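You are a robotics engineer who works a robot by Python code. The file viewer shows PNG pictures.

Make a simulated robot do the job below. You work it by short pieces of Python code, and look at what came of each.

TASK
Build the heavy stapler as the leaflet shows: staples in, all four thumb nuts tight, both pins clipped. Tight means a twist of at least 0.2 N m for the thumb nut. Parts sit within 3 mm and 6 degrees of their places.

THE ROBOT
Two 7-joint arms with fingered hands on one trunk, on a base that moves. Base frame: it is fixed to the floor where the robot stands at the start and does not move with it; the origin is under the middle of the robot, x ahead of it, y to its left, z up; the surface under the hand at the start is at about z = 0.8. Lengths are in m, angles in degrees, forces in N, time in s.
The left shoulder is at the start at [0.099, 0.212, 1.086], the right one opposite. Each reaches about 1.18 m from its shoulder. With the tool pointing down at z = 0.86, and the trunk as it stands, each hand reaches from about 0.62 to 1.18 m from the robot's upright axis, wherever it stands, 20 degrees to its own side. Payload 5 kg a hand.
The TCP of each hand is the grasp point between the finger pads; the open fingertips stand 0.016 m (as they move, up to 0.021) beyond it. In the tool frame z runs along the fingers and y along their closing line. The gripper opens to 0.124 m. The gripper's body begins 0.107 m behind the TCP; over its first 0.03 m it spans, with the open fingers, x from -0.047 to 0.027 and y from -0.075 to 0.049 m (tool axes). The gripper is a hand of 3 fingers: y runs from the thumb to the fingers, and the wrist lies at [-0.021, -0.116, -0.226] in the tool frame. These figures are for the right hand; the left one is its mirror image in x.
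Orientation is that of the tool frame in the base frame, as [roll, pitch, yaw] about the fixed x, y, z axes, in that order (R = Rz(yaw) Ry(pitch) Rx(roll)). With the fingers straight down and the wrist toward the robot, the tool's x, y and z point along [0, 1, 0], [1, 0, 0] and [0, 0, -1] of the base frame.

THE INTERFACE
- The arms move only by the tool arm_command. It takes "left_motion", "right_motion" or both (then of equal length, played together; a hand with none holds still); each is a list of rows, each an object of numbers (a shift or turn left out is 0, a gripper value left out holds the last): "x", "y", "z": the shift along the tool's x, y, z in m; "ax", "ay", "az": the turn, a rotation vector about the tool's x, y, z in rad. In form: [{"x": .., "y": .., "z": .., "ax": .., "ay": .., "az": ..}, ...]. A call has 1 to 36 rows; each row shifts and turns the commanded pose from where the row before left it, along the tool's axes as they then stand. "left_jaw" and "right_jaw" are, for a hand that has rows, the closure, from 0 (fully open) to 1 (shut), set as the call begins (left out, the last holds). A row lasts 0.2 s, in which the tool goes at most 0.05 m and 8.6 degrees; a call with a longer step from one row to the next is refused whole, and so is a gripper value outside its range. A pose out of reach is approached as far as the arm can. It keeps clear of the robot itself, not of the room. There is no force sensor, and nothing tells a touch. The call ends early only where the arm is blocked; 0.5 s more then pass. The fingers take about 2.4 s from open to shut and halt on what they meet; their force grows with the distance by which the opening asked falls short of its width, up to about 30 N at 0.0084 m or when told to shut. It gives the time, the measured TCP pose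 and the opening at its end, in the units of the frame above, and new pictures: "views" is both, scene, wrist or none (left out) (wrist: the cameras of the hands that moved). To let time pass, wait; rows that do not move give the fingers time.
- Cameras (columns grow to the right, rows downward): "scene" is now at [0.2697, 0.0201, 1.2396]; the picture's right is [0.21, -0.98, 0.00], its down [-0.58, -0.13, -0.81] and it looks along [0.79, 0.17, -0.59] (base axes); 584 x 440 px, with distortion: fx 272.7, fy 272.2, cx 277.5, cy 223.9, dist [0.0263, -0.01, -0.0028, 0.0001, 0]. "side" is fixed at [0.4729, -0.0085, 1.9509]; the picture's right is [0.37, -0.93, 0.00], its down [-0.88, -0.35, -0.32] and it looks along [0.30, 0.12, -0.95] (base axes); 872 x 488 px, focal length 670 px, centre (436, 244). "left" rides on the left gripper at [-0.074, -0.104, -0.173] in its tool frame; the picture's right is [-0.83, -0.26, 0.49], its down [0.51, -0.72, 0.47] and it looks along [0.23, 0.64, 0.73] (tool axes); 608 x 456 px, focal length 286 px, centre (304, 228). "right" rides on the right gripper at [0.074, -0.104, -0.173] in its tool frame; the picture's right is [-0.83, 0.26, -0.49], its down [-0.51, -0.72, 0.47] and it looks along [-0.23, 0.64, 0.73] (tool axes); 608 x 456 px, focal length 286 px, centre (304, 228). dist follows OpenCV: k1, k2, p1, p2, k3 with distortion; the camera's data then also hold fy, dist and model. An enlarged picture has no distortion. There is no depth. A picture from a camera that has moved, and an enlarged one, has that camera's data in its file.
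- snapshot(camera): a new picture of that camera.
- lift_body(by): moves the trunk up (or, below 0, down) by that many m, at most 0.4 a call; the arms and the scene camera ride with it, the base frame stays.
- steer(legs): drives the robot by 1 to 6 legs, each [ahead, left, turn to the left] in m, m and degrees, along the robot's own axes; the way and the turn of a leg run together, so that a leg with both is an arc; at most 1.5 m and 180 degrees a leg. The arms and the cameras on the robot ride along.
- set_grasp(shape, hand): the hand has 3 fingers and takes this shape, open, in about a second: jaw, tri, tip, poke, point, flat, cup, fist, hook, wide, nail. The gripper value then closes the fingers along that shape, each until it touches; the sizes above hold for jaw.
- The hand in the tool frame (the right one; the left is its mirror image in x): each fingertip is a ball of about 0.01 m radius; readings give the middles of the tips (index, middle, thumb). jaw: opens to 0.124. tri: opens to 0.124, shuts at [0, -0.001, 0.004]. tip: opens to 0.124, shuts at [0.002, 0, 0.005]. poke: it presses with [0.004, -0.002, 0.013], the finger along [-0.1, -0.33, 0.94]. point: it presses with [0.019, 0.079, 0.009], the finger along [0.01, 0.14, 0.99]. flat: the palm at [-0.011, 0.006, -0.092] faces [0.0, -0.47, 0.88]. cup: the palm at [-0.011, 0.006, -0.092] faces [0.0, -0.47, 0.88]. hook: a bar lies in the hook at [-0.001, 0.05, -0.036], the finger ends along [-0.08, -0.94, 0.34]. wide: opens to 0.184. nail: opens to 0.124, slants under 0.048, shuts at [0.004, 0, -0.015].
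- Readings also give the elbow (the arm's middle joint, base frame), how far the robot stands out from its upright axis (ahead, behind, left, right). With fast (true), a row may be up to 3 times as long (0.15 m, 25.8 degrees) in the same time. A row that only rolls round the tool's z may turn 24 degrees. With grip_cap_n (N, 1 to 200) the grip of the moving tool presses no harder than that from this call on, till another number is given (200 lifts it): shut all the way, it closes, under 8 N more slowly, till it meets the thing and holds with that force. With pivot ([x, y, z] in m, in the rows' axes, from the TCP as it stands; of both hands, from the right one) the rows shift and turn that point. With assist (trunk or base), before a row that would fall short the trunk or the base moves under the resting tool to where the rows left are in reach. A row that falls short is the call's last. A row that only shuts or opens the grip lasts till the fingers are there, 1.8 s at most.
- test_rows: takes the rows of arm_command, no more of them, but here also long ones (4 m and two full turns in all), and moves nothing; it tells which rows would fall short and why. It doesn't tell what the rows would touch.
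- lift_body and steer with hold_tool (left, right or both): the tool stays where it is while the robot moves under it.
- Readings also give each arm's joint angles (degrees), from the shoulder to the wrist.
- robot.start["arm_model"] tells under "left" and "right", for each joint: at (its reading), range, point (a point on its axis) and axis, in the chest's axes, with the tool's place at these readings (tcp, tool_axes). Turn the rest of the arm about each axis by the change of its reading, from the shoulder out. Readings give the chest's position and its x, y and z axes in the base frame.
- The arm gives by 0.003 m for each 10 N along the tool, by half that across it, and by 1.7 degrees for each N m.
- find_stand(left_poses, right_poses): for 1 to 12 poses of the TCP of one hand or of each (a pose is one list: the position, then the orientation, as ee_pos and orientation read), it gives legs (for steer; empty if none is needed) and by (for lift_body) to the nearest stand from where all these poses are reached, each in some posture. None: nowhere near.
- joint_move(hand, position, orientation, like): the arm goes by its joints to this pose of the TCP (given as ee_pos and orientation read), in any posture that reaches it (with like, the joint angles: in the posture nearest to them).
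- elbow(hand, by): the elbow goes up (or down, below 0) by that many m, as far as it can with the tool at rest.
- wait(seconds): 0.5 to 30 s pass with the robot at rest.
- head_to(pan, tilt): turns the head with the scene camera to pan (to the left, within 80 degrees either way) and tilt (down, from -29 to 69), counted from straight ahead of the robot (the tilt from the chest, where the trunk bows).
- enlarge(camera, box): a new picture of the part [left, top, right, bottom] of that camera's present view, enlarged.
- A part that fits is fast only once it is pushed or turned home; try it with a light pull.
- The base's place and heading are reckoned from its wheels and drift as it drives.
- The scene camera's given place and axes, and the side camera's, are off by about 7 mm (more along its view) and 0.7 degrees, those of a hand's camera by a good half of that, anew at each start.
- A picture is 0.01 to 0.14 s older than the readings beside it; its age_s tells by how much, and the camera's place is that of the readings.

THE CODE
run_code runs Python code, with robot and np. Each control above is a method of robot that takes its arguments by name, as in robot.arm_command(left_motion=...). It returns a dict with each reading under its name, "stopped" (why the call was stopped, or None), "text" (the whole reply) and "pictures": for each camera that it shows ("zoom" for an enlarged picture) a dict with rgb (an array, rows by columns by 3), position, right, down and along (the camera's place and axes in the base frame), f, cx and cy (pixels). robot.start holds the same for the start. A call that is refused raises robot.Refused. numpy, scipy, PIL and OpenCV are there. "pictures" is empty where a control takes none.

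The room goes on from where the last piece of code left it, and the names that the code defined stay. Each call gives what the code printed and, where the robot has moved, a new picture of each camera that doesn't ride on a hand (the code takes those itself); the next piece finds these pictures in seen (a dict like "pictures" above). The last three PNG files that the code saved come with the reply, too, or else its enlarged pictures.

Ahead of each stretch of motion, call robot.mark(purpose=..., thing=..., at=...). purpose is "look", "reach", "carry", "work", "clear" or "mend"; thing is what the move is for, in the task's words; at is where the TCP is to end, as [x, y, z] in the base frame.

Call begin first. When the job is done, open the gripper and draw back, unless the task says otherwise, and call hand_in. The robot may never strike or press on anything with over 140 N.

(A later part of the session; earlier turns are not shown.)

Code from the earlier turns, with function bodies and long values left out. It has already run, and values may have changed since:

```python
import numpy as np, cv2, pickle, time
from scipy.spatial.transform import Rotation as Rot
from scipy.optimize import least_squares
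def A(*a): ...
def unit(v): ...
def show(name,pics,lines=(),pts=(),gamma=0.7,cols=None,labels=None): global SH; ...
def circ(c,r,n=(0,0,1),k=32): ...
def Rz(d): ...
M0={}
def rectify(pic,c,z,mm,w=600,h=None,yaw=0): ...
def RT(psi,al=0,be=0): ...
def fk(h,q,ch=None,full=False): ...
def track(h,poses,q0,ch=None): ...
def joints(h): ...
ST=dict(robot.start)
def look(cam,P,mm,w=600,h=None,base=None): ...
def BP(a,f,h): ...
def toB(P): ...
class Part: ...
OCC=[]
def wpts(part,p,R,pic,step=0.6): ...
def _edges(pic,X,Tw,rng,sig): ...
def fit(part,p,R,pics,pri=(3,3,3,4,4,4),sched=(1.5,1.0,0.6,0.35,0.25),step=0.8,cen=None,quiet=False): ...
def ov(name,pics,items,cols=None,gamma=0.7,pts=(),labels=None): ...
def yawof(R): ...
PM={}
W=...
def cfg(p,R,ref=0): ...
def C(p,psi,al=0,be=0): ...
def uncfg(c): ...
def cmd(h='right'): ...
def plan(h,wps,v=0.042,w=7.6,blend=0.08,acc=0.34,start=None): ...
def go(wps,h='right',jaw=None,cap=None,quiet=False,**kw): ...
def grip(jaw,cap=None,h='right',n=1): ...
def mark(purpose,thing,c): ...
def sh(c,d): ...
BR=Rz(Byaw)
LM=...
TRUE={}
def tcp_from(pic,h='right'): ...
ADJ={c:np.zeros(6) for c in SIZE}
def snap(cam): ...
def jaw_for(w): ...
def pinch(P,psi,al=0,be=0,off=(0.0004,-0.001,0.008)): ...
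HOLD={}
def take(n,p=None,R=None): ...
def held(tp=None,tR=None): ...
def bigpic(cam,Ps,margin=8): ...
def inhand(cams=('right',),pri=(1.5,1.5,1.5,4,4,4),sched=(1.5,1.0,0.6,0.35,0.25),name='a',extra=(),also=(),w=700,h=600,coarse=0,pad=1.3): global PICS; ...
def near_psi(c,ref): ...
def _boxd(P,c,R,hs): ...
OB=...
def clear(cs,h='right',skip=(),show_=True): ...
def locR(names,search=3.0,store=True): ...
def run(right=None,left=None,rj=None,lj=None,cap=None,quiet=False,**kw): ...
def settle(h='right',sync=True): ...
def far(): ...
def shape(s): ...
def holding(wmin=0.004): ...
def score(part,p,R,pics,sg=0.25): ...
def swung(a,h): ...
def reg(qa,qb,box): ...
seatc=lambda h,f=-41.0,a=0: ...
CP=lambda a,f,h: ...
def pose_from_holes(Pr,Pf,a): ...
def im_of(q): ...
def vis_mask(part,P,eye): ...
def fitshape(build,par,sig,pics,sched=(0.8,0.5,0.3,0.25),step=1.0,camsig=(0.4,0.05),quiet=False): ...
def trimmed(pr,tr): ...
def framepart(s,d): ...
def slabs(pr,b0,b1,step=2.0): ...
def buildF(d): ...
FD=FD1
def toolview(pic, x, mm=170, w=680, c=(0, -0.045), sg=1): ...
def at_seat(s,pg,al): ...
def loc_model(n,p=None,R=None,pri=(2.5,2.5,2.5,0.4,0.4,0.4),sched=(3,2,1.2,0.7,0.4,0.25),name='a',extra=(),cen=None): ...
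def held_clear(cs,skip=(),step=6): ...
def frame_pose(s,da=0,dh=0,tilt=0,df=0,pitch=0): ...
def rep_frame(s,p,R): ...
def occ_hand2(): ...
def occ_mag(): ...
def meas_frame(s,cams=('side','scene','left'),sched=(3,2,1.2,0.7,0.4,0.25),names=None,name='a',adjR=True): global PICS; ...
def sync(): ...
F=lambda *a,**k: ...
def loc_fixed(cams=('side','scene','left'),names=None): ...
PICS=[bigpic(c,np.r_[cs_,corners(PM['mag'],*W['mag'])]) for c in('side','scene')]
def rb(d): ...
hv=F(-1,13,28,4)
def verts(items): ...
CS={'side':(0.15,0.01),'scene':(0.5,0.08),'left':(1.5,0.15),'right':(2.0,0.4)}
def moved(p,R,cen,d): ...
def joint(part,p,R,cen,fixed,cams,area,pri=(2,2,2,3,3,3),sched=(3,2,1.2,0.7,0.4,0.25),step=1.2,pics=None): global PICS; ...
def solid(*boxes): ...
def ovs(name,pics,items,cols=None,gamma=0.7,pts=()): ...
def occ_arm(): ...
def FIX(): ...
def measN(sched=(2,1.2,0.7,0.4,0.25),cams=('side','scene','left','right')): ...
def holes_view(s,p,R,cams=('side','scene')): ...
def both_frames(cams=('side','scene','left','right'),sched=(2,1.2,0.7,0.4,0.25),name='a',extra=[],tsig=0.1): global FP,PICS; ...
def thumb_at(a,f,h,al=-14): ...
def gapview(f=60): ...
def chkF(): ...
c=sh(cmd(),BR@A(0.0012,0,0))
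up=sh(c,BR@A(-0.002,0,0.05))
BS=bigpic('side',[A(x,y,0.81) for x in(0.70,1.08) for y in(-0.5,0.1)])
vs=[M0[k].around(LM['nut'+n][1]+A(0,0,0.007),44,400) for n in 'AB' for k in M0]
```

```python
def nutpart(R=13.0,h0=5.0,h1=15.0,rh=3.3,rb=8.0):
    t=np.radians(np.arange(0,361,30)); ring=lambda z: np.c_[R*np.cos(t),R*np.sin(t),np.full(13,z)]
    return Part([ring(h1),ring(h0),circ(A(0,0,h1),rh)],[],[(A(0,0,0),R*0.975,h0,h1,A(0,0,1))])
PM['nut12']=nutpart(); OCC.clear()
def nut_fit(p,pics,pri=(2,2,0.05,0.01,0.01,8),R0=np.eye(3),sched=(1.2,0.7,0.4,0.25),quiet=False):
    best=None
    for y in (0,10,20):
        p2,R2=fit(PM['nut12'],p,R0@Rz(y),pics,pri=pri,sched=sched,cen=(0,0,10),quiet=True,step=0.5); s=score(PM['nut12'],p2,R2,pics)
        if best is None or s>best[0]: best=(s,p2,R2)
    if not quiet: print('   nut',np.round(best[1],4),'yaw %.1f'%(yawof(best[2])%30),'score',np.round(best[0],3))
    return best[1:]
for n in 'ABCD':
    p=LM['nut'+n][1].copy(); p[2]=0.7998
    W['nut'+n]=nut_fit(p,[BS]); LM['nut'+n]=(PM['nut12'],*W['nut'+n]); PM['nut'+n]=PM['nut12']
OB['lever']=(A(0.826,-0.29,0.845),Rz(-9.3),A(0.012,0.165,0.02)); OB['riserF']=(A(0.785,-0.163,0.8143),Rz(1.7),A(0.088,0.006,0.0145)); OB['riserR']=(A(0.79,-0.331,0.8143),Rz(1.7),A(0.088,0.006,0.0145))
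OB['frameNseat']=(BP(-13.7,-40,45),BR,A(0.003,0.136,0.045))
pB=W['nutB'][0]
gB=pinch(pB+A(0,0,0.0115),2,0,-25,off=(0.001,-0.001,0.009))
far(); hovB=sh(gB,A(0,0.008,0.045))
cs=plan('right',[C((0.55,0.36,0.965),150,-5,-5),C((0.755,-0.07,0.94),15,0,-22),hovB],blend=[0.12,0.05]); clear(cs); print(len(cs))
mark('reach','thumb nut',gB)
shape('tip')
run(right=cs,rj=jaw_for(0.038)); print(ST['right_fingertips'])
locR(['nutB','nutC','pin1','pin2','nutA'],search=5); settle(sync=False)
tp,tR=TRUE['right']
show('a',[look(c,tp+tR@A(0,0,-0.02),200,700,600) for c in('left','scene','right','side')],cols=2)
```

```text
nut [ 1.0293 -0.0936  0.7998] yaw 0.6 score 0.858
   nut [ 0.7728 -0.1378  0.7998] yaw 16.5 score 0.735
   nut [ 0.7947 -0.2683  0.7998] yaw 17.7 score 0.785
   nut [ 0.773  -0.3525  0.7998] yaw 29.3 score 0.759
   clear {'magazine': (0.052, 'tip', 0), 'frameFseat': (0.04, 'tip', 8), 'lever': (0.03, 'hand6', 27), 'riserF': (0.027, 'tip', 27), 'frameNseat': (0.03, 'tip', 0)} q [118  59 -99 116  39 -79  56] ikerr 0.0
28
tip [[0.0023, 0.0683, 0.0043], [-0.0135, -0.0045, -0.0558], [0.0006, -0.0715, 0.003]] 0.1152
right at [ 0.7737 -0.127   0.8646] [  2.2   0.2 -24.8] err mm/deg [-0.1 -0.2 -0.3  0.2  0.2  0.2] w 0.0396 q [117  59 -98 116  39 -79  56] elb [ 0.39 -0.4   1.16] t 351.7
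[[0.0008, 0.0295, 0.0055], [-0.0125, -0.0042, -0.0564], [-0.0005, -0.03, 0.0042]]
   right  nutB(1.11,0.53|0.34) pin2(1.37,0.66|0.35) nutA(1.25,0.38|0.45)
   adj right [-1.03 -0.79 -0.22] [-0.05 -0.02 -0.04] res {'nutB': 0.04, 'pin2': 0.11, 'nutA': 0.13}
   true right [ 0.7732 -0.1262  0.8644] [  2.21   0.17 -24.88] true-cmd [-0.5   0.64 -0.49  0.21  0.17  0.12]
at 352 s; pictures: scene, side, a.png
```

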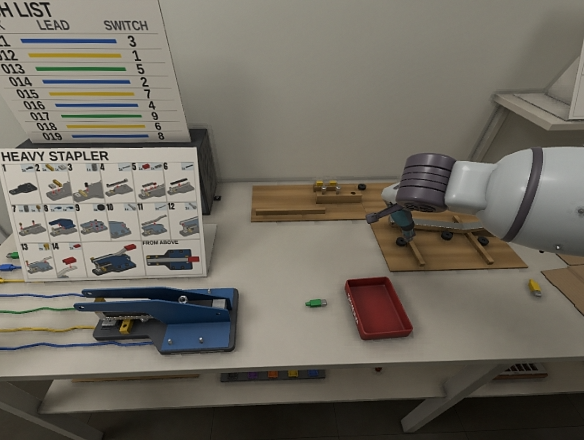

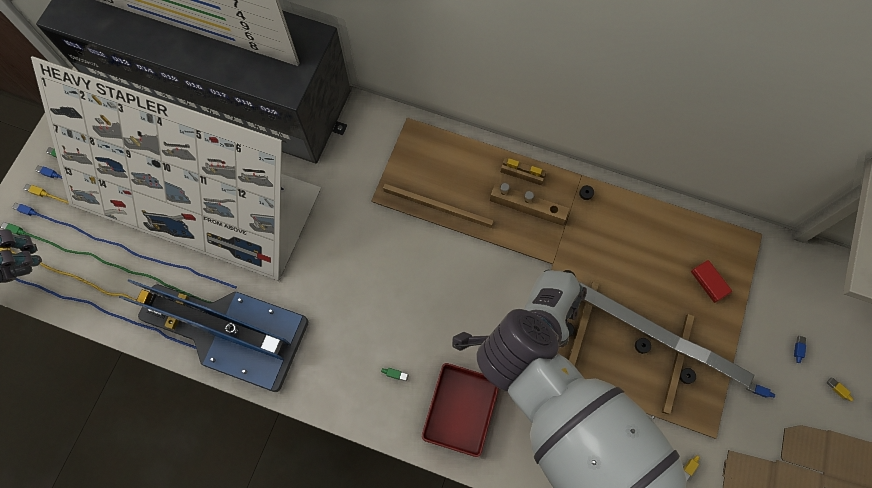

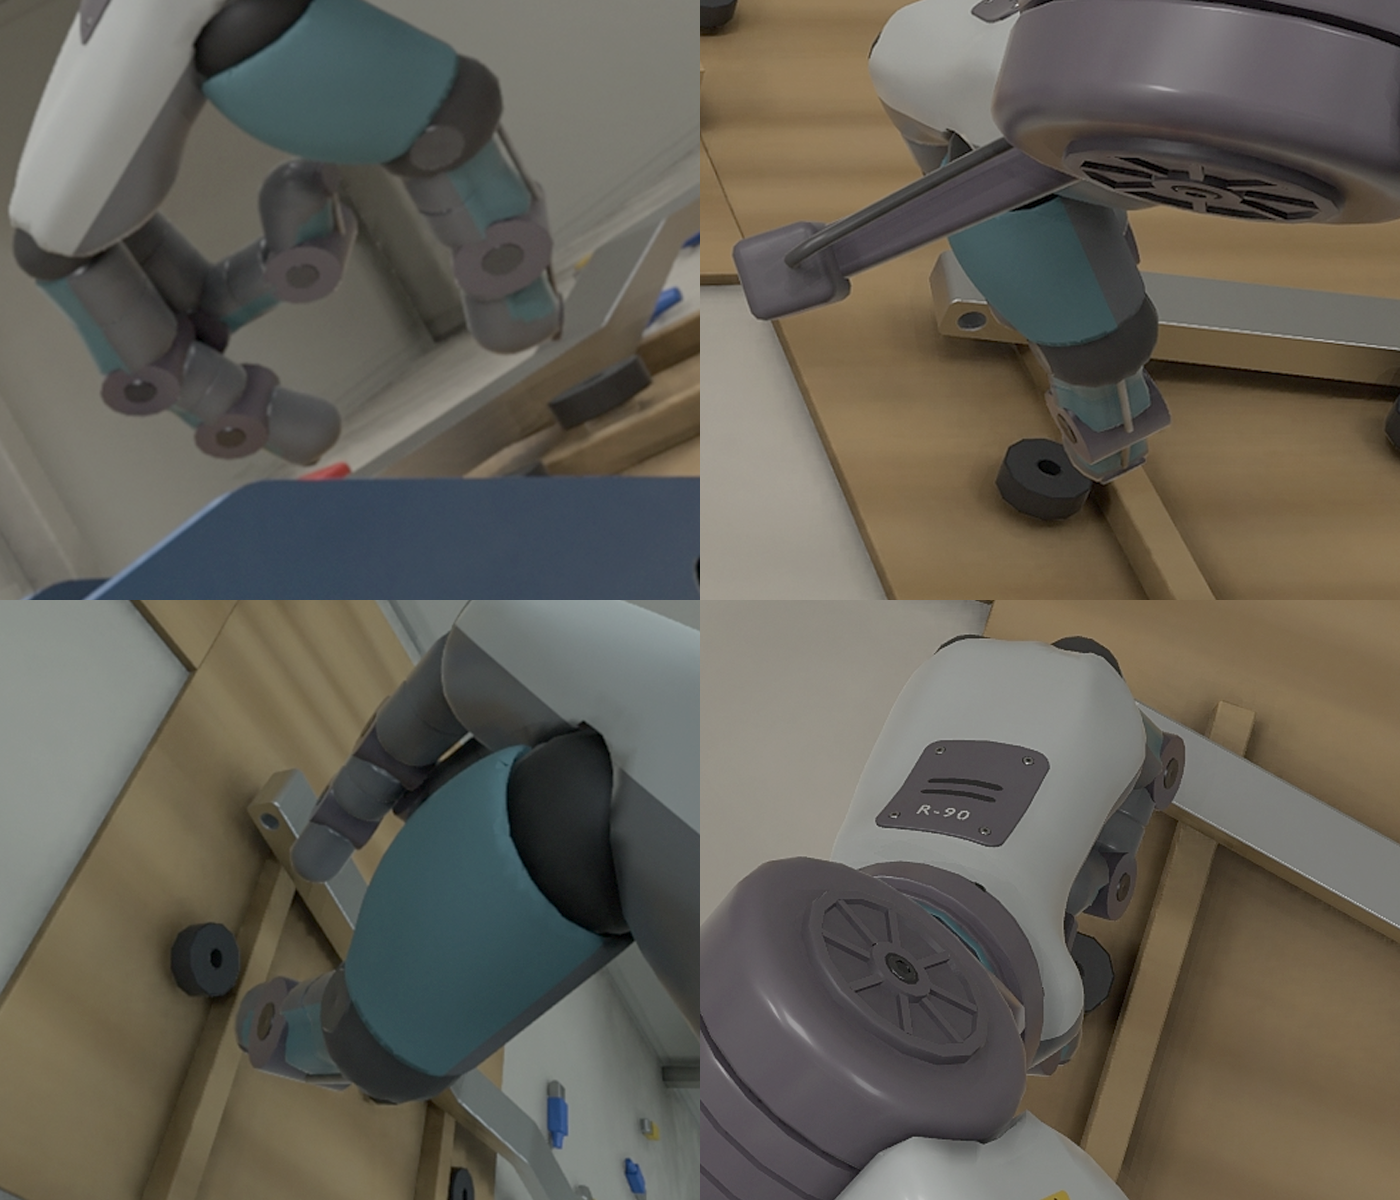

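```python
settle()
gB=pinch(pB+A(0,0,0.0120),2,1,-25,off=(0.0003,-0.001,0.009))
go([sh(gB,A(0,0.002,0.02)),gB],v=[0.02,0.01],blend=0.008)
locR(['nutB','pin1','pin2','nutA'],search=4); settle(sync=False)
tp,tR=TRUE['right']; print('tips',np.round((np.array(ST['right_fingertips'])[[0,2]]+A(0,0,0.0045))@tR.T+tp-pB,4)*1e3)
ov('a',[look(c,pB+A(0,0,0.012),110,700,600) for c in('scene','right')],[LM['nutB']],cols=2)
```

```text
true right [ 0.7732 -0.1262  0.8644] [  2.21   0.17 -24.88] true-cmd [-0.5   0.64 -0.49  0.21  0.17  0.12]
right at [ 0.7747 -0.1362  0.8214] [  1.9   0.9 -25.2] err mm/deg [ 1.1 -2.   1.3 -0.1 -0.1 -0.2] w 0.0396 q [ 115   59 -101  115   35  -77   58] elb [ 0.39 -0.41  1.14] t 353.1
   right  nutB(0.83,0.99|0.30) nutA(1.58,-0.14|0.45)
   adj right [-0.53 -0.79  1.46] [-0.04 -0.1  -0.06] res {'nutB': 0.04, 'nutA': 0.04}
   true right [ 0.7739 -0.1352  0.821 ] [  1.96   0.75 -25.2 ] true-cmd [ 0.32 -0.97  0.9  -0.04 -0.25 -0.2 ]
tips [[ 30.8   0.1  12.2]
 [-28.7  -2.6  13.2]]
at 353 s; pictures: scene, side, a.png
```

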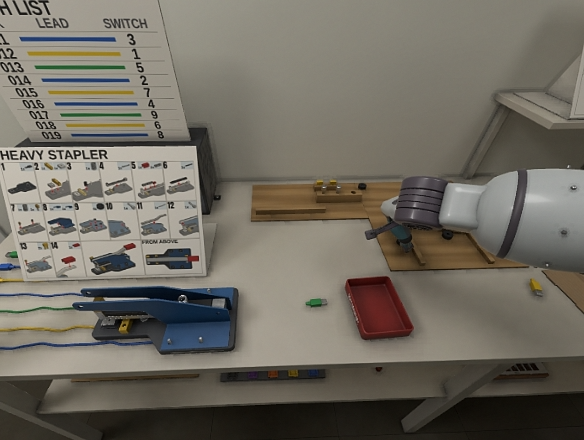

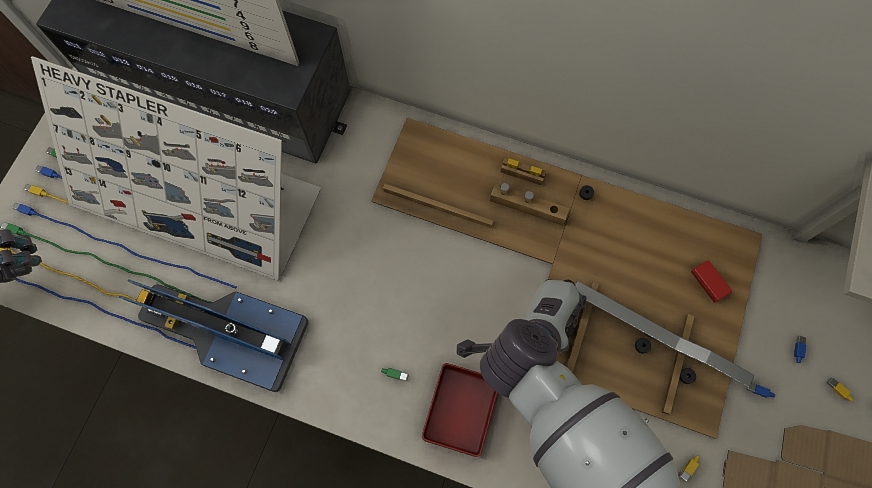

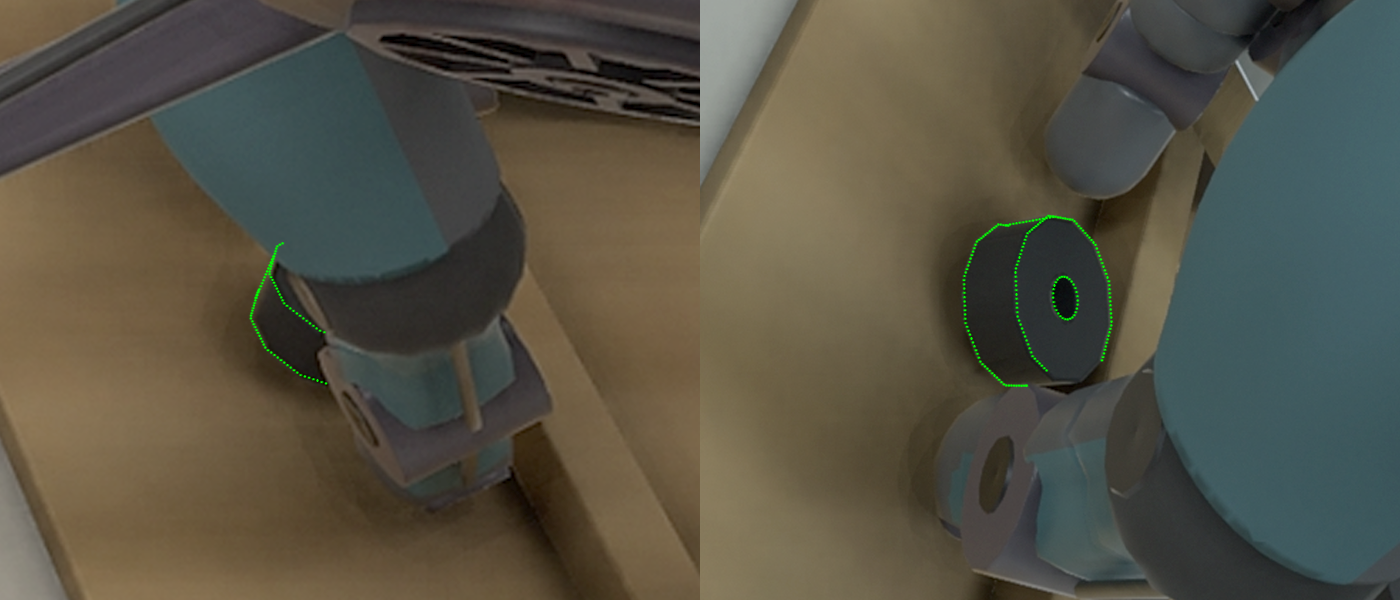

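```python
settle()
go([sh(cmd(),A(-0.0003,0.001,-0.0015))],v=0.005)
grip(1.0,cap=8); holding(0.015)
TRUE['right']=uncfg(cmd()); take('nutB')
mark('carry','thumb nut',pinch(BP(-54,-123,28),120,0,-25))
go([sh(cmd(),A(-0.003,0.008,0.045))],v=0.02)
ADJ['right']=np.zeros(6); settle(sync=False)
p,R=inhand(pri=(1.5,1.5,1.5,8,8,8),sched=(2,1.2,0.7,0.4,0.25),w=700,h=600,pad=2.0)
print('axis',np.round(R[:,2],3),'centre in tool',np.round((HOLD['p']+HOLD['R']@A(0,0,0.01))*1e3,1),ST['right_fingertips'],ST['right_gripper_width'])
```

```text
true right [ 0.7739 -0.1352  0.821 ] [  1.96   0.75 -25.2 ] true-cmd [ 0.32 -0.97  0.9  -0.04 -0.25 -0.2 ]
right at [ 0.7738 -0.1366  0.822 ] [  2.    0.8 -25.2] err mm/deg [ 0.2 -2.4  2.5  0.   0.   0. ] w 0.0396 q [ 115   59 -101  115   35  -77   58] elb [ 0.39 -0.4   1.14] t 353.6
right at [ 0.7739 -0.1363  0.8223] [  1.9   0.9 -25.2] err mm/deg [ 0.3 -2.1  2.8 -0.   0.1  0. ] w 0.0294 q [ 115   59 -101  115   34  -77   58] elb [ 0.39 -0.4   1.14] t 354.3
   tips [[1.1, 25.2, 4.8], [-12.5, -4.2, -56.4], [-1.2, -25.3, 3.6]]
right at [ 0.7723 -0.128   0.8632] [  1.8   0.9 -25.1] err mm/deg [ 1.7 -1.9 -1.3 -0.1  0.1  0.1] w 0.0219 q [118  59 -99 117  38 -80  56] elb [ 0.39 -0.41  1.16] t 355.5
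   true right [ 0.7713 -0.1274  0.8641] [  1.96   0.79 -25.13] true-cmd [ 0.72 -1.2  -0.45  0.01  0.04  0.07]
  fit d(mm,deg) [ 1.95  1.25 -0.24 -0.65  3.43 -3.5 ] n 121 inl 0.80 sd [0.7  0.76 0.74 0.77 0.98 2.7 ]
   in tool [ 6.28  0.18 19.01] in base [ 195.95 -601.87   33.38   -0.03    3.45   10.92]
axis [0.059 0.008 0.998] centre in tool [ 2.1  0.9 10. ] [[0.0014, 0.0213, 0.005], [-0.0133, -0.0041, -0.0639], [0.0, -0.0204, 0.0031]] 0.0219
at 356 s; pictures: scene, side, a.png
```

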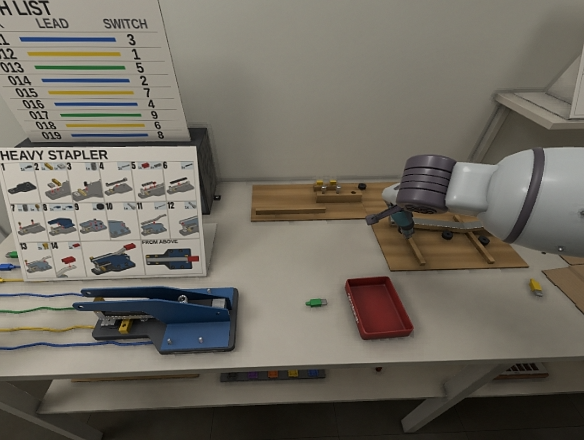

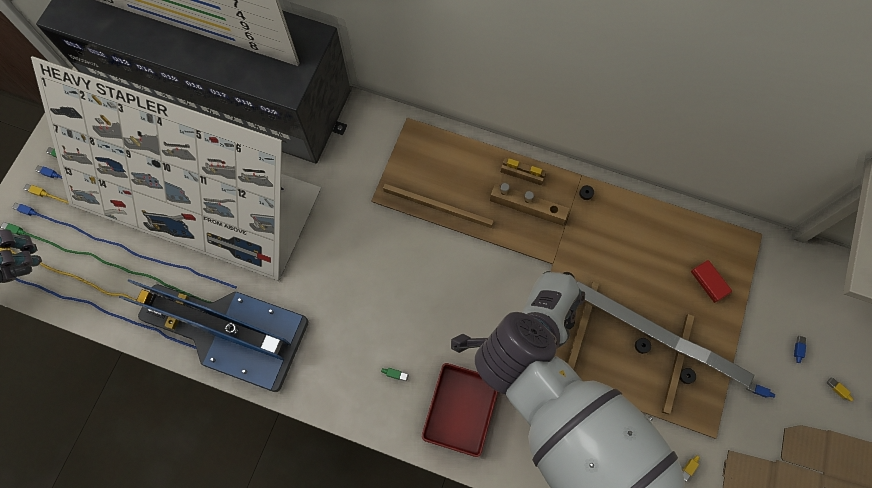

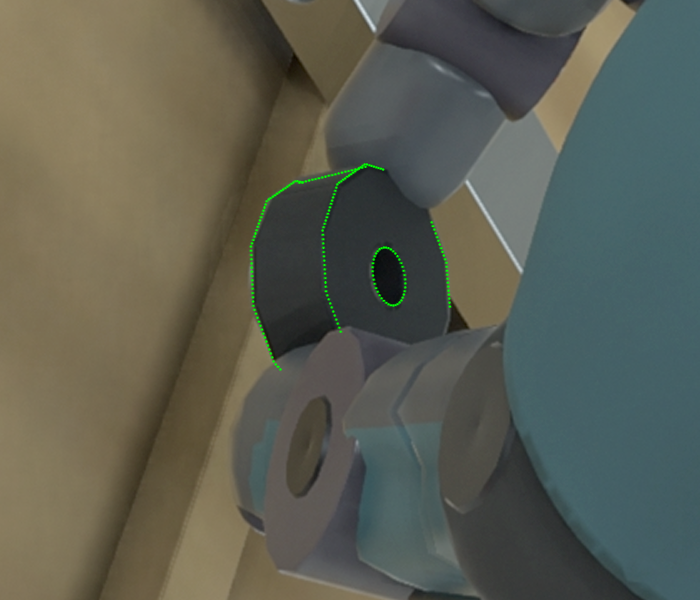

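```python
src='''
def tip_spheres(w=0.026):
    y=w/2*1e3+9.5; d=y-22.5
    S=[((1,y,8.5),10.5,'ix tip'),((4,y+13,-3),12.5,'ix dip'),((6,y+18,-19),11,'ix mid'),((8,45+0.8*d,-35),14,'ix pip'),((10,43+0.4*d,-62),13,'ix prox'),((12,42,-90),14,'ix mcp'),
       ((-16,38,-42),14,'mi pip'),((-14,8,-36),13,'mi dip'),((-15,23,-38),11,'mi mid'),((-13,-4,-58),10.5,'mi tip'),((-19,40,-66),13,'mi prox'),((-22,42,-90),14,'mi mcp'),
       ((0,-y,8),10.7,'th tip'),((0,-y-10.5,-14),14.5,'th ip'),((0,-41-0.7*d,-34),12.5,'th prox'),((0,-47-0.5*d,-55),15,'th mcp'),((4,-42,-82),23,'thenar'),((-5,20,-95),33,'palm'),((-5,-30,-122),38,'palm2'),((-20,-75,-165),40,'wrist0'),((-21,-116,-226),60,'wrist'),((74,-104,-173),22,'camera')]
    return [(A(*c)*1e-3,r*1e-3,n) for c,r,n in S]
_PR=np.array([(FD['fr'],0),(FD['fr'],FD['hr']),(FD['fa'],FD['ht']),(FD['fn'],FD['ht']),(FD['fn'],FD['hn']),(FD['fk'],FD['hk']),(FD['fb'],0)],np.float32)
def plate_d(P):
    a,f,h=toB(P); d2=max(0,-cv2.pointPolygonTest(_PR,(float(f),float(h)),True)); return np.hypot(max(0,abs(a)-15.6),d2)*1e-3
EXTRA={}
def tipclear(cs,w=0.026,show_=True,S=None,skip=()):
    best={}
    for k,c in enumerate(cs):
        p,R=uncfg(c)
        for t,r,n in (S or tip_spheres(w)):
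            P=p+R@t; D={'plates':plate_d(P),'leaflet':_boxd(P,*OB['leaflet']),'flange':_boxd(P,BP(0,-112,-6),BR,A(0.068,0.07,0.0095))}
            for m,o in EXTRA.items():
                if m not in skip: D[m]=_boxd(P,*o)
            for m,d in D.items():
                if d-r<best.get(m,(9,))[0]*1e-3: best[m]=(round(float(d-r)*1e3,1),n,k)
    if show_: print('   tipclear',best)
    return best
STUD={'NR':(-53.85,-122.9),'NF':(-53.85,-64.9),'FR':(54.15,-122.9),'FF':(54.15,-64.9)}
'''
open('mylib15.py','w').write(src); exec(src)
for st,be in(('NR',-25),('NF',-25),('FR',25),('FF',25)):
    print(st)
    for ps_ in (30,45,60,92,120,135,150):
        c=pinch(BP(*STUD[st],16),ps_,0,be,off=(0.001,0,0.009)); b=tipclear([c],0.034,False); print('   ',ps_,b['plates'],b['leaflet'])
def nut_cfg(st,h,psi,d=(0,0)):
    """tool pose with the held nut upright over stud st, its underside at h, and the hand heading near psi"""
    Rn=HOLD['R']; ax=Rn[:,2]; R0=RT(psi,0,0)@np.eye(3)
    tR=RT(psi,0,np.degrees(np.arctan2(-ax[0],-ax[2]))*-1); v=tR@ax; q=np.cross(v,A(0,0,1)); tR=Rot.from_rotvec(unit(q)*np.arcsin(np.linalg.norm(q))).as_matrix()@tR if np.linalg.norm(q)>1e-9 else tR
    return cfg(BP(STUD[st][0]+d[0],STUD[st][1]+d[1],h)-tR@HOLD['p'],tR,psi)
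hv=nut_cfg('NR',27,130,d=(-3,0)); print(hv)
far()
cs=plan('right',[C((0.70,-0.02,0.91),35,1,-25),sh(near_psi(nut_cfg('NR',60,120,d=(-15,-30)),120),0),hv],blend=[0.08,0.04],v=[0.04,0.04,0.02]); clear(cs); tipclear(cs); print(len(cs))
```

```text
NR
Traceback (most recent call last):
  File "code218", line 30, in <module>
    c=pinch(BP(*STUD[st],16),ps_,0,be,off=(0.001,0,0.009)); b=tipclear([c],0.034,False); print('   ',ps_,b['plates'],b['leaflet'])
                                                                                                                     ~^^^^^^^^^^^
KeyError: 'leaflet'
at 356 s; pictures: none, as the robot has not moved
```

```python
src=src.replace("best.get(m,(9,))[0]*1e-3","best.get(m,(9e3,))[0]*1e-3")
src+='''
def nut_cfg(st,h,psi,d=(0,0)):
    """tool pose with the held nut upright over stud st, its underside at h, and the hand heading near psi"""
    ax=HOLD['R'][:,2]; tR=RT(psi,0,np.degrees(np.arctan2(ax[0],-ax[2]))); v=tR@ax; q=np.cross(v,A(0,0,1)); s=np.linalg.norm(q)
    if s>1e-9: tR=Rot.from_rotvec(q/s*np.arctan2(s,v[2])).as_matrix()@tR
    return cfg(BP(STUD[st][0]+d[0],STUD[st][1]+d[1],h)-tR@HOLD['p'],tR,psi)
'''
open('mylib15.py','w').write(src); exec(src)
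for st,be in(('NR',-25),('NF',-25),('FR',25),('FF',25)):
    print(st)
    for ps_ in (30,45,60,92,120,135,150):
        c=pinch(BP(*STUD[st],16),ps_,0,be,off=(0.001,0,0.009)); b=tipclear([c],0.034,False); print('   ',ps_,b['plates'],b['leaflet'])
print(HOLD['R'][:,2])
hv=nut_cfg('NR',27,130,d=(-3,0)); print(hv)
far()
cs=plan('right',[C((0.70,-0.02,0.91),35,1,-25),nut_cfg('NR',60,120,d=(-15,-30)),hv],blend=[0.08,0.04],v=[0.04,0.04,0.02]); clear(cs); tipclear(cs); print(len(cs))
tr=track('right',[uncfg(c) for c in cs+[nut_cfg('NR',8,ps_) for ps_ in(140,120,100,80,60,45)]],joints('right')); print([ (np.round(t[0]).astype(int).tolist(),round(t[1],4)) for t in tr[-7:]])
```

```text
NR
    30 (-6.6, 'ix pip', 0) (127.1, 'ix dip', 0)
    45 (0.6, 'mi pip', 0) (134.4, 'ix dip', 0)
    60 (9.3, 'mi pip', 0) (143.4, 'ix dip', 0)
    92 (27.1, 'th tip', 0) (157.6, 'ix tip', 0)
    120 (14.2, 'th ip', 0) (149.8, 'th tip', 0)
    135 (5.0, 'th ip', 0) (143.5, 'th tip', 0)
    150 (-2.9, 'th ip', 0) (138.2, 'th tip', 0)
NF
    30 (-6.5, 'ix pip', 0) (127.1, 'ix dip', 0)
    45 (0.6, 'mi pip', 0) (134.5, 'ix dip', 0)
    60 (9.3, 'mi pip', 0) (143.5, 'ix dip', 0)
    92 (27.1, 'th tip', 0) (156.9, 'th tip', 0)
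    120 (14.2, 'th ip', 0) (144.8, 'th tip', 0)
    135 (5.0, 'th ip', 0) (139.3, 'th tip', 0)
    150 (-3.1, 'th mcp', 0) (133.0, 'th ip', 0)
FR
    30 (-3.6, 'th ip', 0) (26.5, 'ix dip', 0)
    45 (4.2, 'th ip', 0) (27.7, 'mi pip', 0)
    60 (13.4, 'th ip', 0) (25.2, 'mi pip', 0)
    92 (28.3, 'ix tip', 0) (34.0, 'palm', 0)
    120 (9.6, 'ix dip', 0) (8.7, 'wrist', 0)
    135 (0.7, 'ix pip', 0) (-30.6, 'wrist', 0)
    150 (-9.8, 'ix pip', 0) (-34.7, 'wrist', 0)
FF
    30 (-5.5, 'th mcp', 0) (25.5, 'mi pip', 0)
    45 (4.2, 'th ip', 0) (23.7, 'mi pip', 0)
    60 (13.4, 'th ip', 0) (24.6, 'mi mcp', 0)
    92 (28.3, 'ix tip', 0) (27.1, 'wrist0', 0)
    120 (10.2, 'ix dip', 0) (-32.6, 'wrist', 0)
    135 (0.7, 'ix pip', 0) (-38.8, 'wrist', 0)
    150 (-9.8, 'ix pip', 0) (-34.6, 'wrist', 0)
[-0.4178  0.0734 -0.9056]
[  0.5016   0.3372   0.8576 130.       4.21   -24.7689]
   clear {'tray': (0.065, 'tip', 8), 'magazine': (0.021, 'hand7', 20), 'frameFseat': (0.04, 'hand7', 20), 'lever': (0.037, 'hand6', 0), 'riserF': (0.031, 'tip', 0), 'frameNseat': (0.013, 'hand7', 20)} q [ 128   30 -114  128   93  -23  -48] ikerr 0.0
   tipclear {'plates': (11.6, 'th ip', 20), 'leaflet': (154.3, 'th tip', 20), 'flange': (23.7, 'th tip', 20)}
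21
[([128, 30, -114, 128, 93, -23, -48], 0.0), ([123, 31, -110, 123, 109, -31, -73], 0.0), ([128, 30, -116, 130, 64, -22, -15], 0.0), ([112, 32, -103, 136, 39, -46, 13], 0.0), ([105, 27, -98, 138, 27, -69, 32], 0.0), ([100, 20, -95, 138, 21, -90, 47], 0.0), ([98, 14, -94, 136, 19, -105, 57], 0.0)]
at 356 s; pictures: none, as the robot has not moved
```

```python
hv=nut_cfg('NR',24,112,d=(-1,0))
cs=plan('right',[C((0.70,-0.02,0.91),30,1,-25),nut_cfg('NR',58,104,d=(-12,-30)),hv],blend=[0.08,0.04],v=[0.04,0.04,0.018]); tipclear(cs)
run(right=cs)
def occ_tip(w=0.026):
    OCC.clear(); p,R=TRUE['right']
    for t,r,n in tip_spheres(w):
        if n!='camera': OCC.append((p+R@t,r*(1.0 if 'tip' in n else 1.05)))
    P=fk('right',joints('right'),None,True)[2]; el,wr=P[3],P[5]; cam=p+R@A(0.074,-0.104,-0.173)
    for s,r in((0.15,0.05),(0.3,0.078),(0.45,0.08),(0.6,0.055)):
        c=wr+(el-wr)*s
        if np.linalg.norm(c-cam)>r+0.012: OCC.append((c,r))
def FIX2(): return [(PM['frameN'],*W['frameN'])]+FIX()
ADJ['right']=np.zeros(6); TRUE['right']=tcp_from(snap('right')); occ_tip(); ADJ['side']=np.zeros(6)
AREA2=[BP(a,f,h) for a in(-70,66) for f in(-180,0) for h in(0,70)]
show('a',[look(c,BP(-54,-123,25),200,700,600) for c in('left','scene','right','side')],cols=2)
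```

```text
tipclear {'plates': (19.5, 'th tip', 18), 'leaflet': (158.2, 'th tip', 18), 'flange': (20.7, 'th tip', 18)}
right at [0.5017 0.3359 0.8526] [112.2   4.  -24.9] err mm/deg [-1.1 -1.8 -2.   0.2 -0.3 -0.1] w 0.0221 q [ 123   31 -110  133   52  -32   -1] elb [ 0.54 -0.24  1.18] t 359.8
at 360 s; pictures: scene, side, a.png
```

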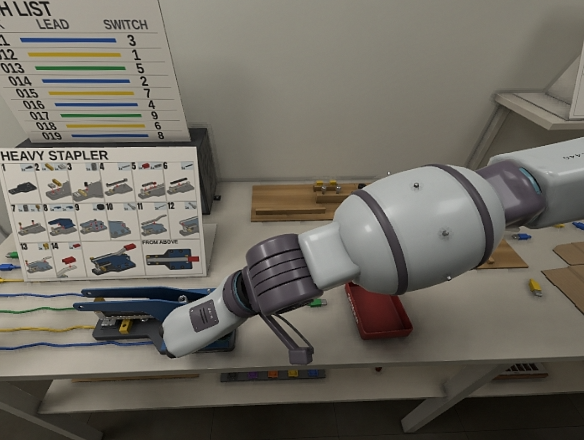

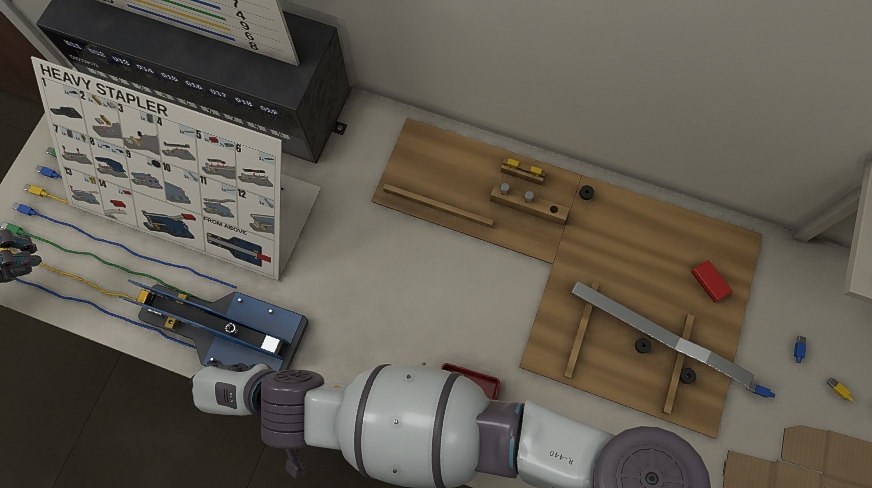

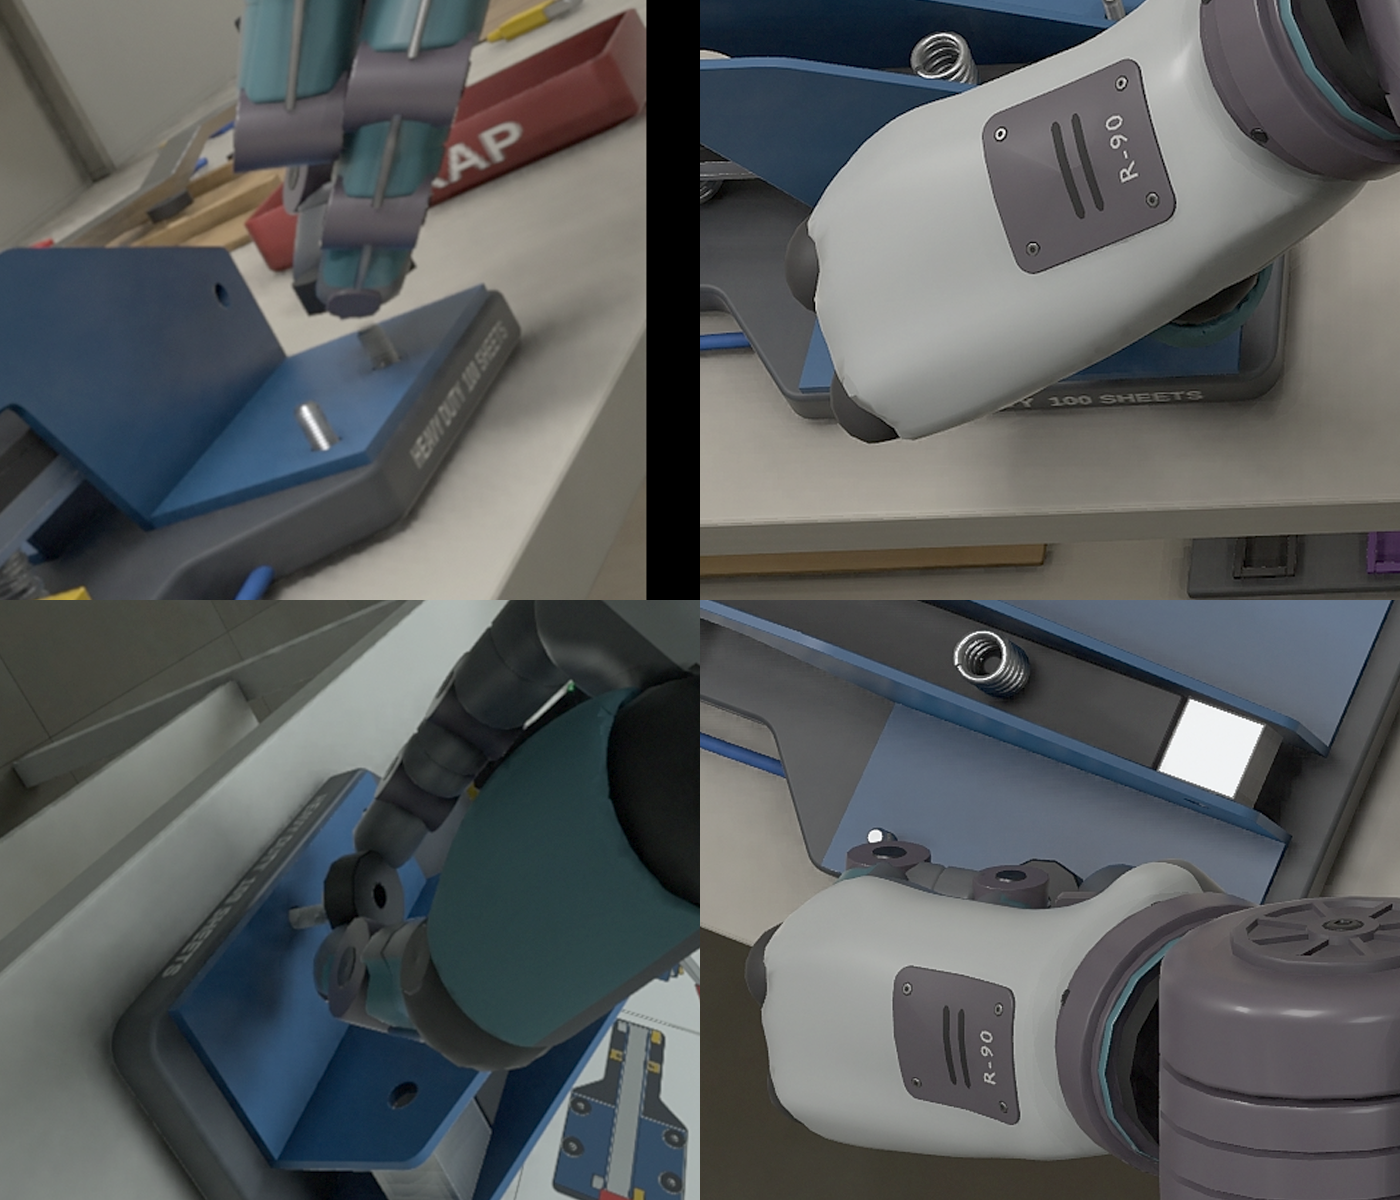

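```python
def meas_nut(st,p=None,R=None,cams=('right','side','left'),pri=(2,2,2,5,5,6),sched=(3,2,1.2,0.7,0.4,0.25),w=0.026,name='a',hold=True,mm=60):
    global PICS
    ADJ['right']=np.zeros(6); TRUE['right']=tcp_from(snap('right')); occ_tip(w); ADJ['side']=np.zeros(6)
    s=np.sign(STUD[st][0]); area=[BP(s*a,f,h) for a in(0,70) for f in(-180,-30) for h in(0,75)]
    others=[(PM['nut12'],*W[k]) for k in NUTS_ON if k!=CUR]
    PICS=[bigpic(c,area) for c in cams]
    o,adjs=fitshape(lambda d:FIX2()+others,{},{},PICS,sched=sched,step=1.0,camsig=[CS[c] for c in cams],quiet=True)
    for q,a,c in zip(PICS,adjs,cams): q.adj=a; ADJ[c]=a.copy()
    if 'right' in cams: TRUE['right']=tcp_from(PICS[list(cams).index('right')])
    occ_tip(w)
    if p is None: p,R=held()
    Pn=p+R@A(0,0,0.01); NP=[look(c,Pn,50,500) for c in cams]
    keep=[]
    for q,c in zip(NP,cams):
        eye=q.pose()[0]
        if all(vis_mask(pt,((Pn-p2)@R2*1e3)[None],(eye-p2)@R2*1e3)[0] for pt,p2,R2 in FIX2()[:2]): keep.append(q)
    p,R=fit(PM['nut12'],p,R,keep,pri=pri,sched=sched[1:],cen=(0,0,10),step=0.5)
    if hold: take(CUR,p,R)
    b=toB(p); ax=R[:,2]@BR
    print('   nut-stud',np.round(b-A(*STUD[st],0),2),'tilt',np.round(np.degrees(ax[:2]),1),'yaw %.1f'%(yawof(BR.T@R)%30),'centre in tool',np.round((p+R@A(0,0,0.01)-TRUE['right'][0])@TRUE['right'][1]*1e3,1))
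    settle(sync=False)
    ovs(name,[q.around(Pn-A(0,0,0.005),mm,520) if False else look(c,Pn-A(0,0,0.005),mm,520) for q,c in zip(PICS,cams)],[(PM['nut12'],p,R)]+FIX2())
    return p,R
NUTS_ON=[]; CUR='nutB'
p,R=meas_nut('NR')
```

```text
fit d(mm,deg) [ 0.19  1.17 -0.72  1.12  1.9   0.47] n 388 inl 0.84 sd [0.05 0.11 0.06 0.46 0.38 1.37]
   nut-stud [-3.19 -0.9  21.21] tilt [ 1.4 -1.3] yaw 1.2 centre in tool [ 1.9  1.9 10.9]
   true right [0.5006 0.3353 0.8525] [111.84   4.13 -25.2 ] true-cmd [-2.16 -2.37 -2.1  -0.16 -0.08 -0.43]
at 360 s; pictures: a.png
```

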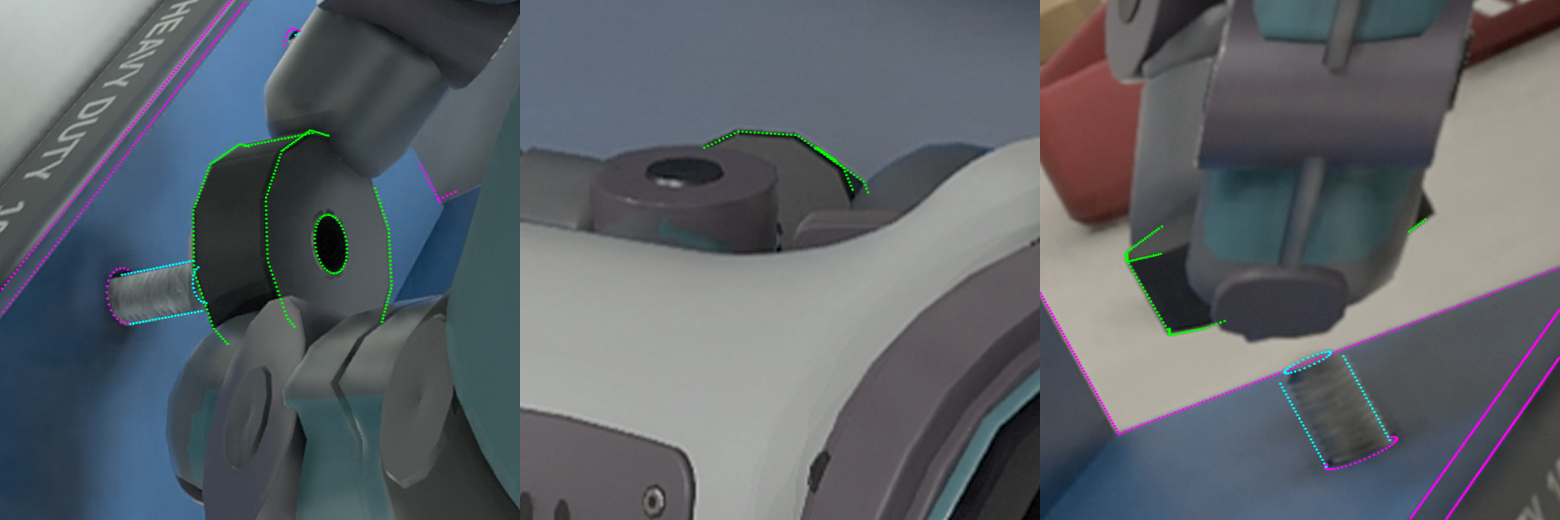

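```python
sync()
go([nut_cfg('NR',18.0,112)],v=0.003,w=1.5)
p,R=meas_nut('NR',sched=(2,1.2,0.7,0.4,0.25))
```

```text
right at [0.504  0.3386 0.849 ] [112.1   2.5 -25.6] err mm/deg [ 0.8  1.8 -0.3  0.1  0.   0.5] w 0.0222 q [ 123   31 -110  133   51  -34    0] elb [ 0.54 -0.23  1.18] t 360.7
  fit d(mm,deg) [-0.38 -0.61  0.41 -0.22  0.94 -0.2 ] n 251 inl 0.79 sd [0.11 0.17 0.1  0.5  0.57 2.01]
   nut-stud [ 2.29 -0.7  18.94] tilt [1.4 0.3] yaw 1.2 centre in tool [ 2.2  1.5 10.3]
   true right [0.5062 0.3368 0.8499] [112.04   2.49 -25.7 ] true-cmd [3.   0.08 0.55 0.04 0.02 0.43]
at 361 s; pictures: scene, side, a.png
```

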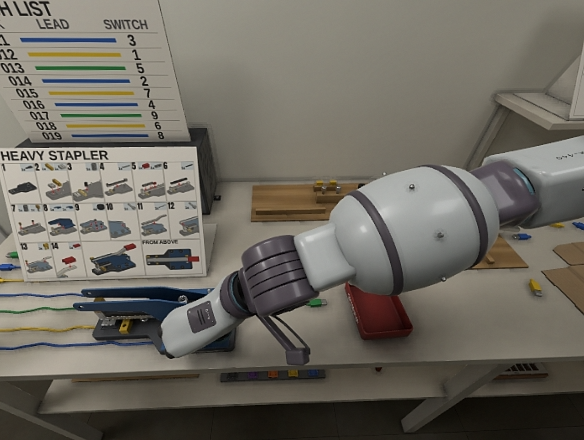

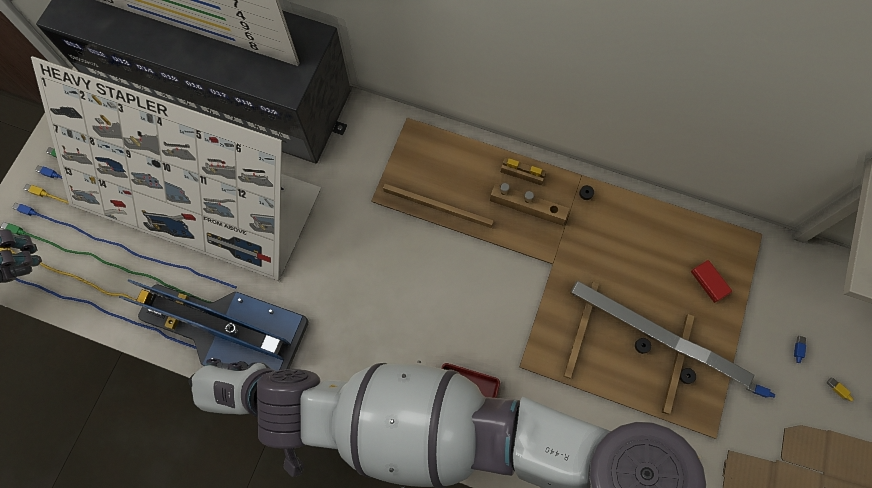

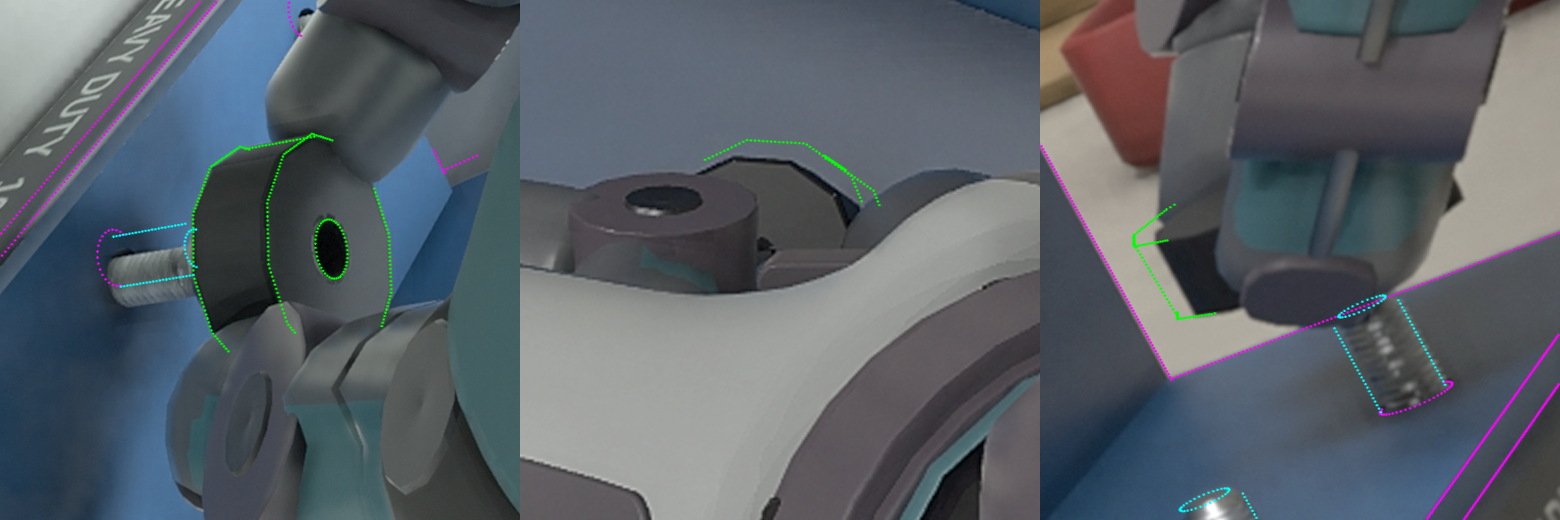

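```python
src='''
def adj_for(pic,tp,tR):
    """camera correction with which the hand picture puts the tool at tp,tR"""
    a0=pic.adj.copy()
    def res(x):
        pic.adj=x; p,R=tcp_from(pic); return np.r_[(p-tp)*1e3,np.degrees(Rot.from_matrix(R@tR.T).as_rotvec())]
    x=least_squares(res,np.zeros(6),x_scale=1e-3).x; pic.adj=a0; return x
def edge_score(items,pic,step=1.5):
    eye=pic.pose()[0]; tot=0; n=0
    for part,p,R in items:
        if not part.L: continue
        P,Tn=wpts(part,p,R,pic,step)
        if len(P)==0: continue
        X=P*1e-3@R.T+p; v=np.ones(len(X),bool)
        for pt2,p2,R2 in items:
            if pt2 is not part or p2 is not p: v&=vis_mask(pt2,(X-p2)@R2*1e3,(eye-p2)@R2*1e3)
        if not v.any(): continue
        q,nn,mm,w=_edges(pic,X[v],(Tn@R.T)[v],0.8,0.25); d=np.abs(((pic.proj(X[v])-q)*nn).sum(1)*mm); tot+=(w*(d<0.2)).sum(); n+=v.sum()
    return tot,n
def register(cams,area,items,occ,sched=(3,2,1.2,0.7,0.4,0.25)):
    """place the cameras against the fixed parts; the hand camera from several starts"""
    global PICS
    ADJ['side']=np.zeros(6); b=snap('right'); ADJ['right']=adj_for(b,*uncfg(cmd())); TRUE['right']=uncfg(cmd()); occ()
    PICS=[bigpic(c,area) for c in cams]; msg=''
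    for q,c in zip(PICS,cams):
        starts=[q.adj.copy()]+([np.zeros(6),q.adj/2] if c=='right' else [np.zeros(6)] if c=='scene' else []); best=None
        for a in starts:
            q.adj=a.copy()
            try: o,adjs=fitshape(lambda d:items,{},{},[q],sched=sched,step=1.0,camsig=[CS[c]],quiet=True)
            except Exception as e: continue
            q.adj=adjs[0]; s,n=edge_score(items,q)
            if best is None or s>best[0]: best=(s,n,adjs[0])
        if best: q.adj=best[2]; ADJ[c]=best[2].copy(); msg+=' %s %.0f/%d'%(c,best[0],best[1])
    if 'right' in cams: TRUE['right']=tcp_from(PICS[list(cams).index('right')])
    occ(); print('   reg',msg)
def meas_nut(st,p=None,R=None,cams=('right','side','left'),pri=(2,2,2,5,5,6),sched=(2,1.2,0.7,0.4,0.25),w=0.026,name='a',hold=True,mm=60,yaws=(0,)):
    s=np.sign(STUD[st][0]); area=[BP(s*a,f,h) for a in(0,70) for f in(-180,-30) for h in(0,75)]
    items=FIX2()+[(PM['nut12'],*W[k]) for k in NUTS_ON if k!=CUR]
    register(cams,area,items,lambda:occ_tip(w))
    if p is None: p,R=held()
    Pn=p+R@A(0,0,0.01); NP=[look(c,Pn,50,500) for c in cams]; keep=[]
    for q,c in zip(NP,cams):
        eye=q.pose()[0]
        if all(vis_mask(pt,((Pn-p2)@R2*1e3)[None],(eye-p2)@R2*1e3)[0] for pt,p2,R2 in FIX2()[:2]): keep.append(q)
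    best=None
    for y in yaws:
        p2,R2=fit(PM['nut12'],p,R@Rz(y),keep,pri=pri,sched=sched,cen=(0,0,10),step=0.5,quiet=True); sc=sum(edge_score([(PM['nut12'],p2,R2)],q,0.5)[0] for q in keep)
        if best is None or sc>best[0]: best=(sc,p2,R2)
    sc,p,R=best
    if hold: take(CUR,p,R)
    W[CUR]=(p,R); b=toB(p); ax=R[:,2]@BR
    print('   nut-stud',np.round(b-A(*STUD[st],0),2),'tilt',np.round(np.degrees(ax[:2]),1),'yaw %.1f'%(yawof(BR.T@R)%30),'centre in tool',np.round((p+R@A(0,0,0.01)-TRUE['right'][0])@TRUE['right'][1]*1e3,1),'score %.0f'%sc)
    settle(sync=False)
    if name: ovs(name,[look(c,Pn-A(0,0,0.005),mm,520) for c in cams],[(PM['nut12'],p,R)]+FIX2())
    return p,R
'''
open('mylib16.py','w').write(src); exec(src)
p,R=meas_nut('NR')
```

```text
reg  right 461/596 side 707/1630 left 509/1442
   nut-stud [ 0.31  0.28 18.26] tilt [ 0.3 -0.4] yaw 0.4 centre in tool [ 1.7  2.  11.3] score 332
   true right [0.5034 0.3367 0.8498] [112.1    2.64 -25.76] true-cmd [ 0.18 -0.    0.47  0.1   0.17  0.37]
at 361 s; pictures: a.png
```

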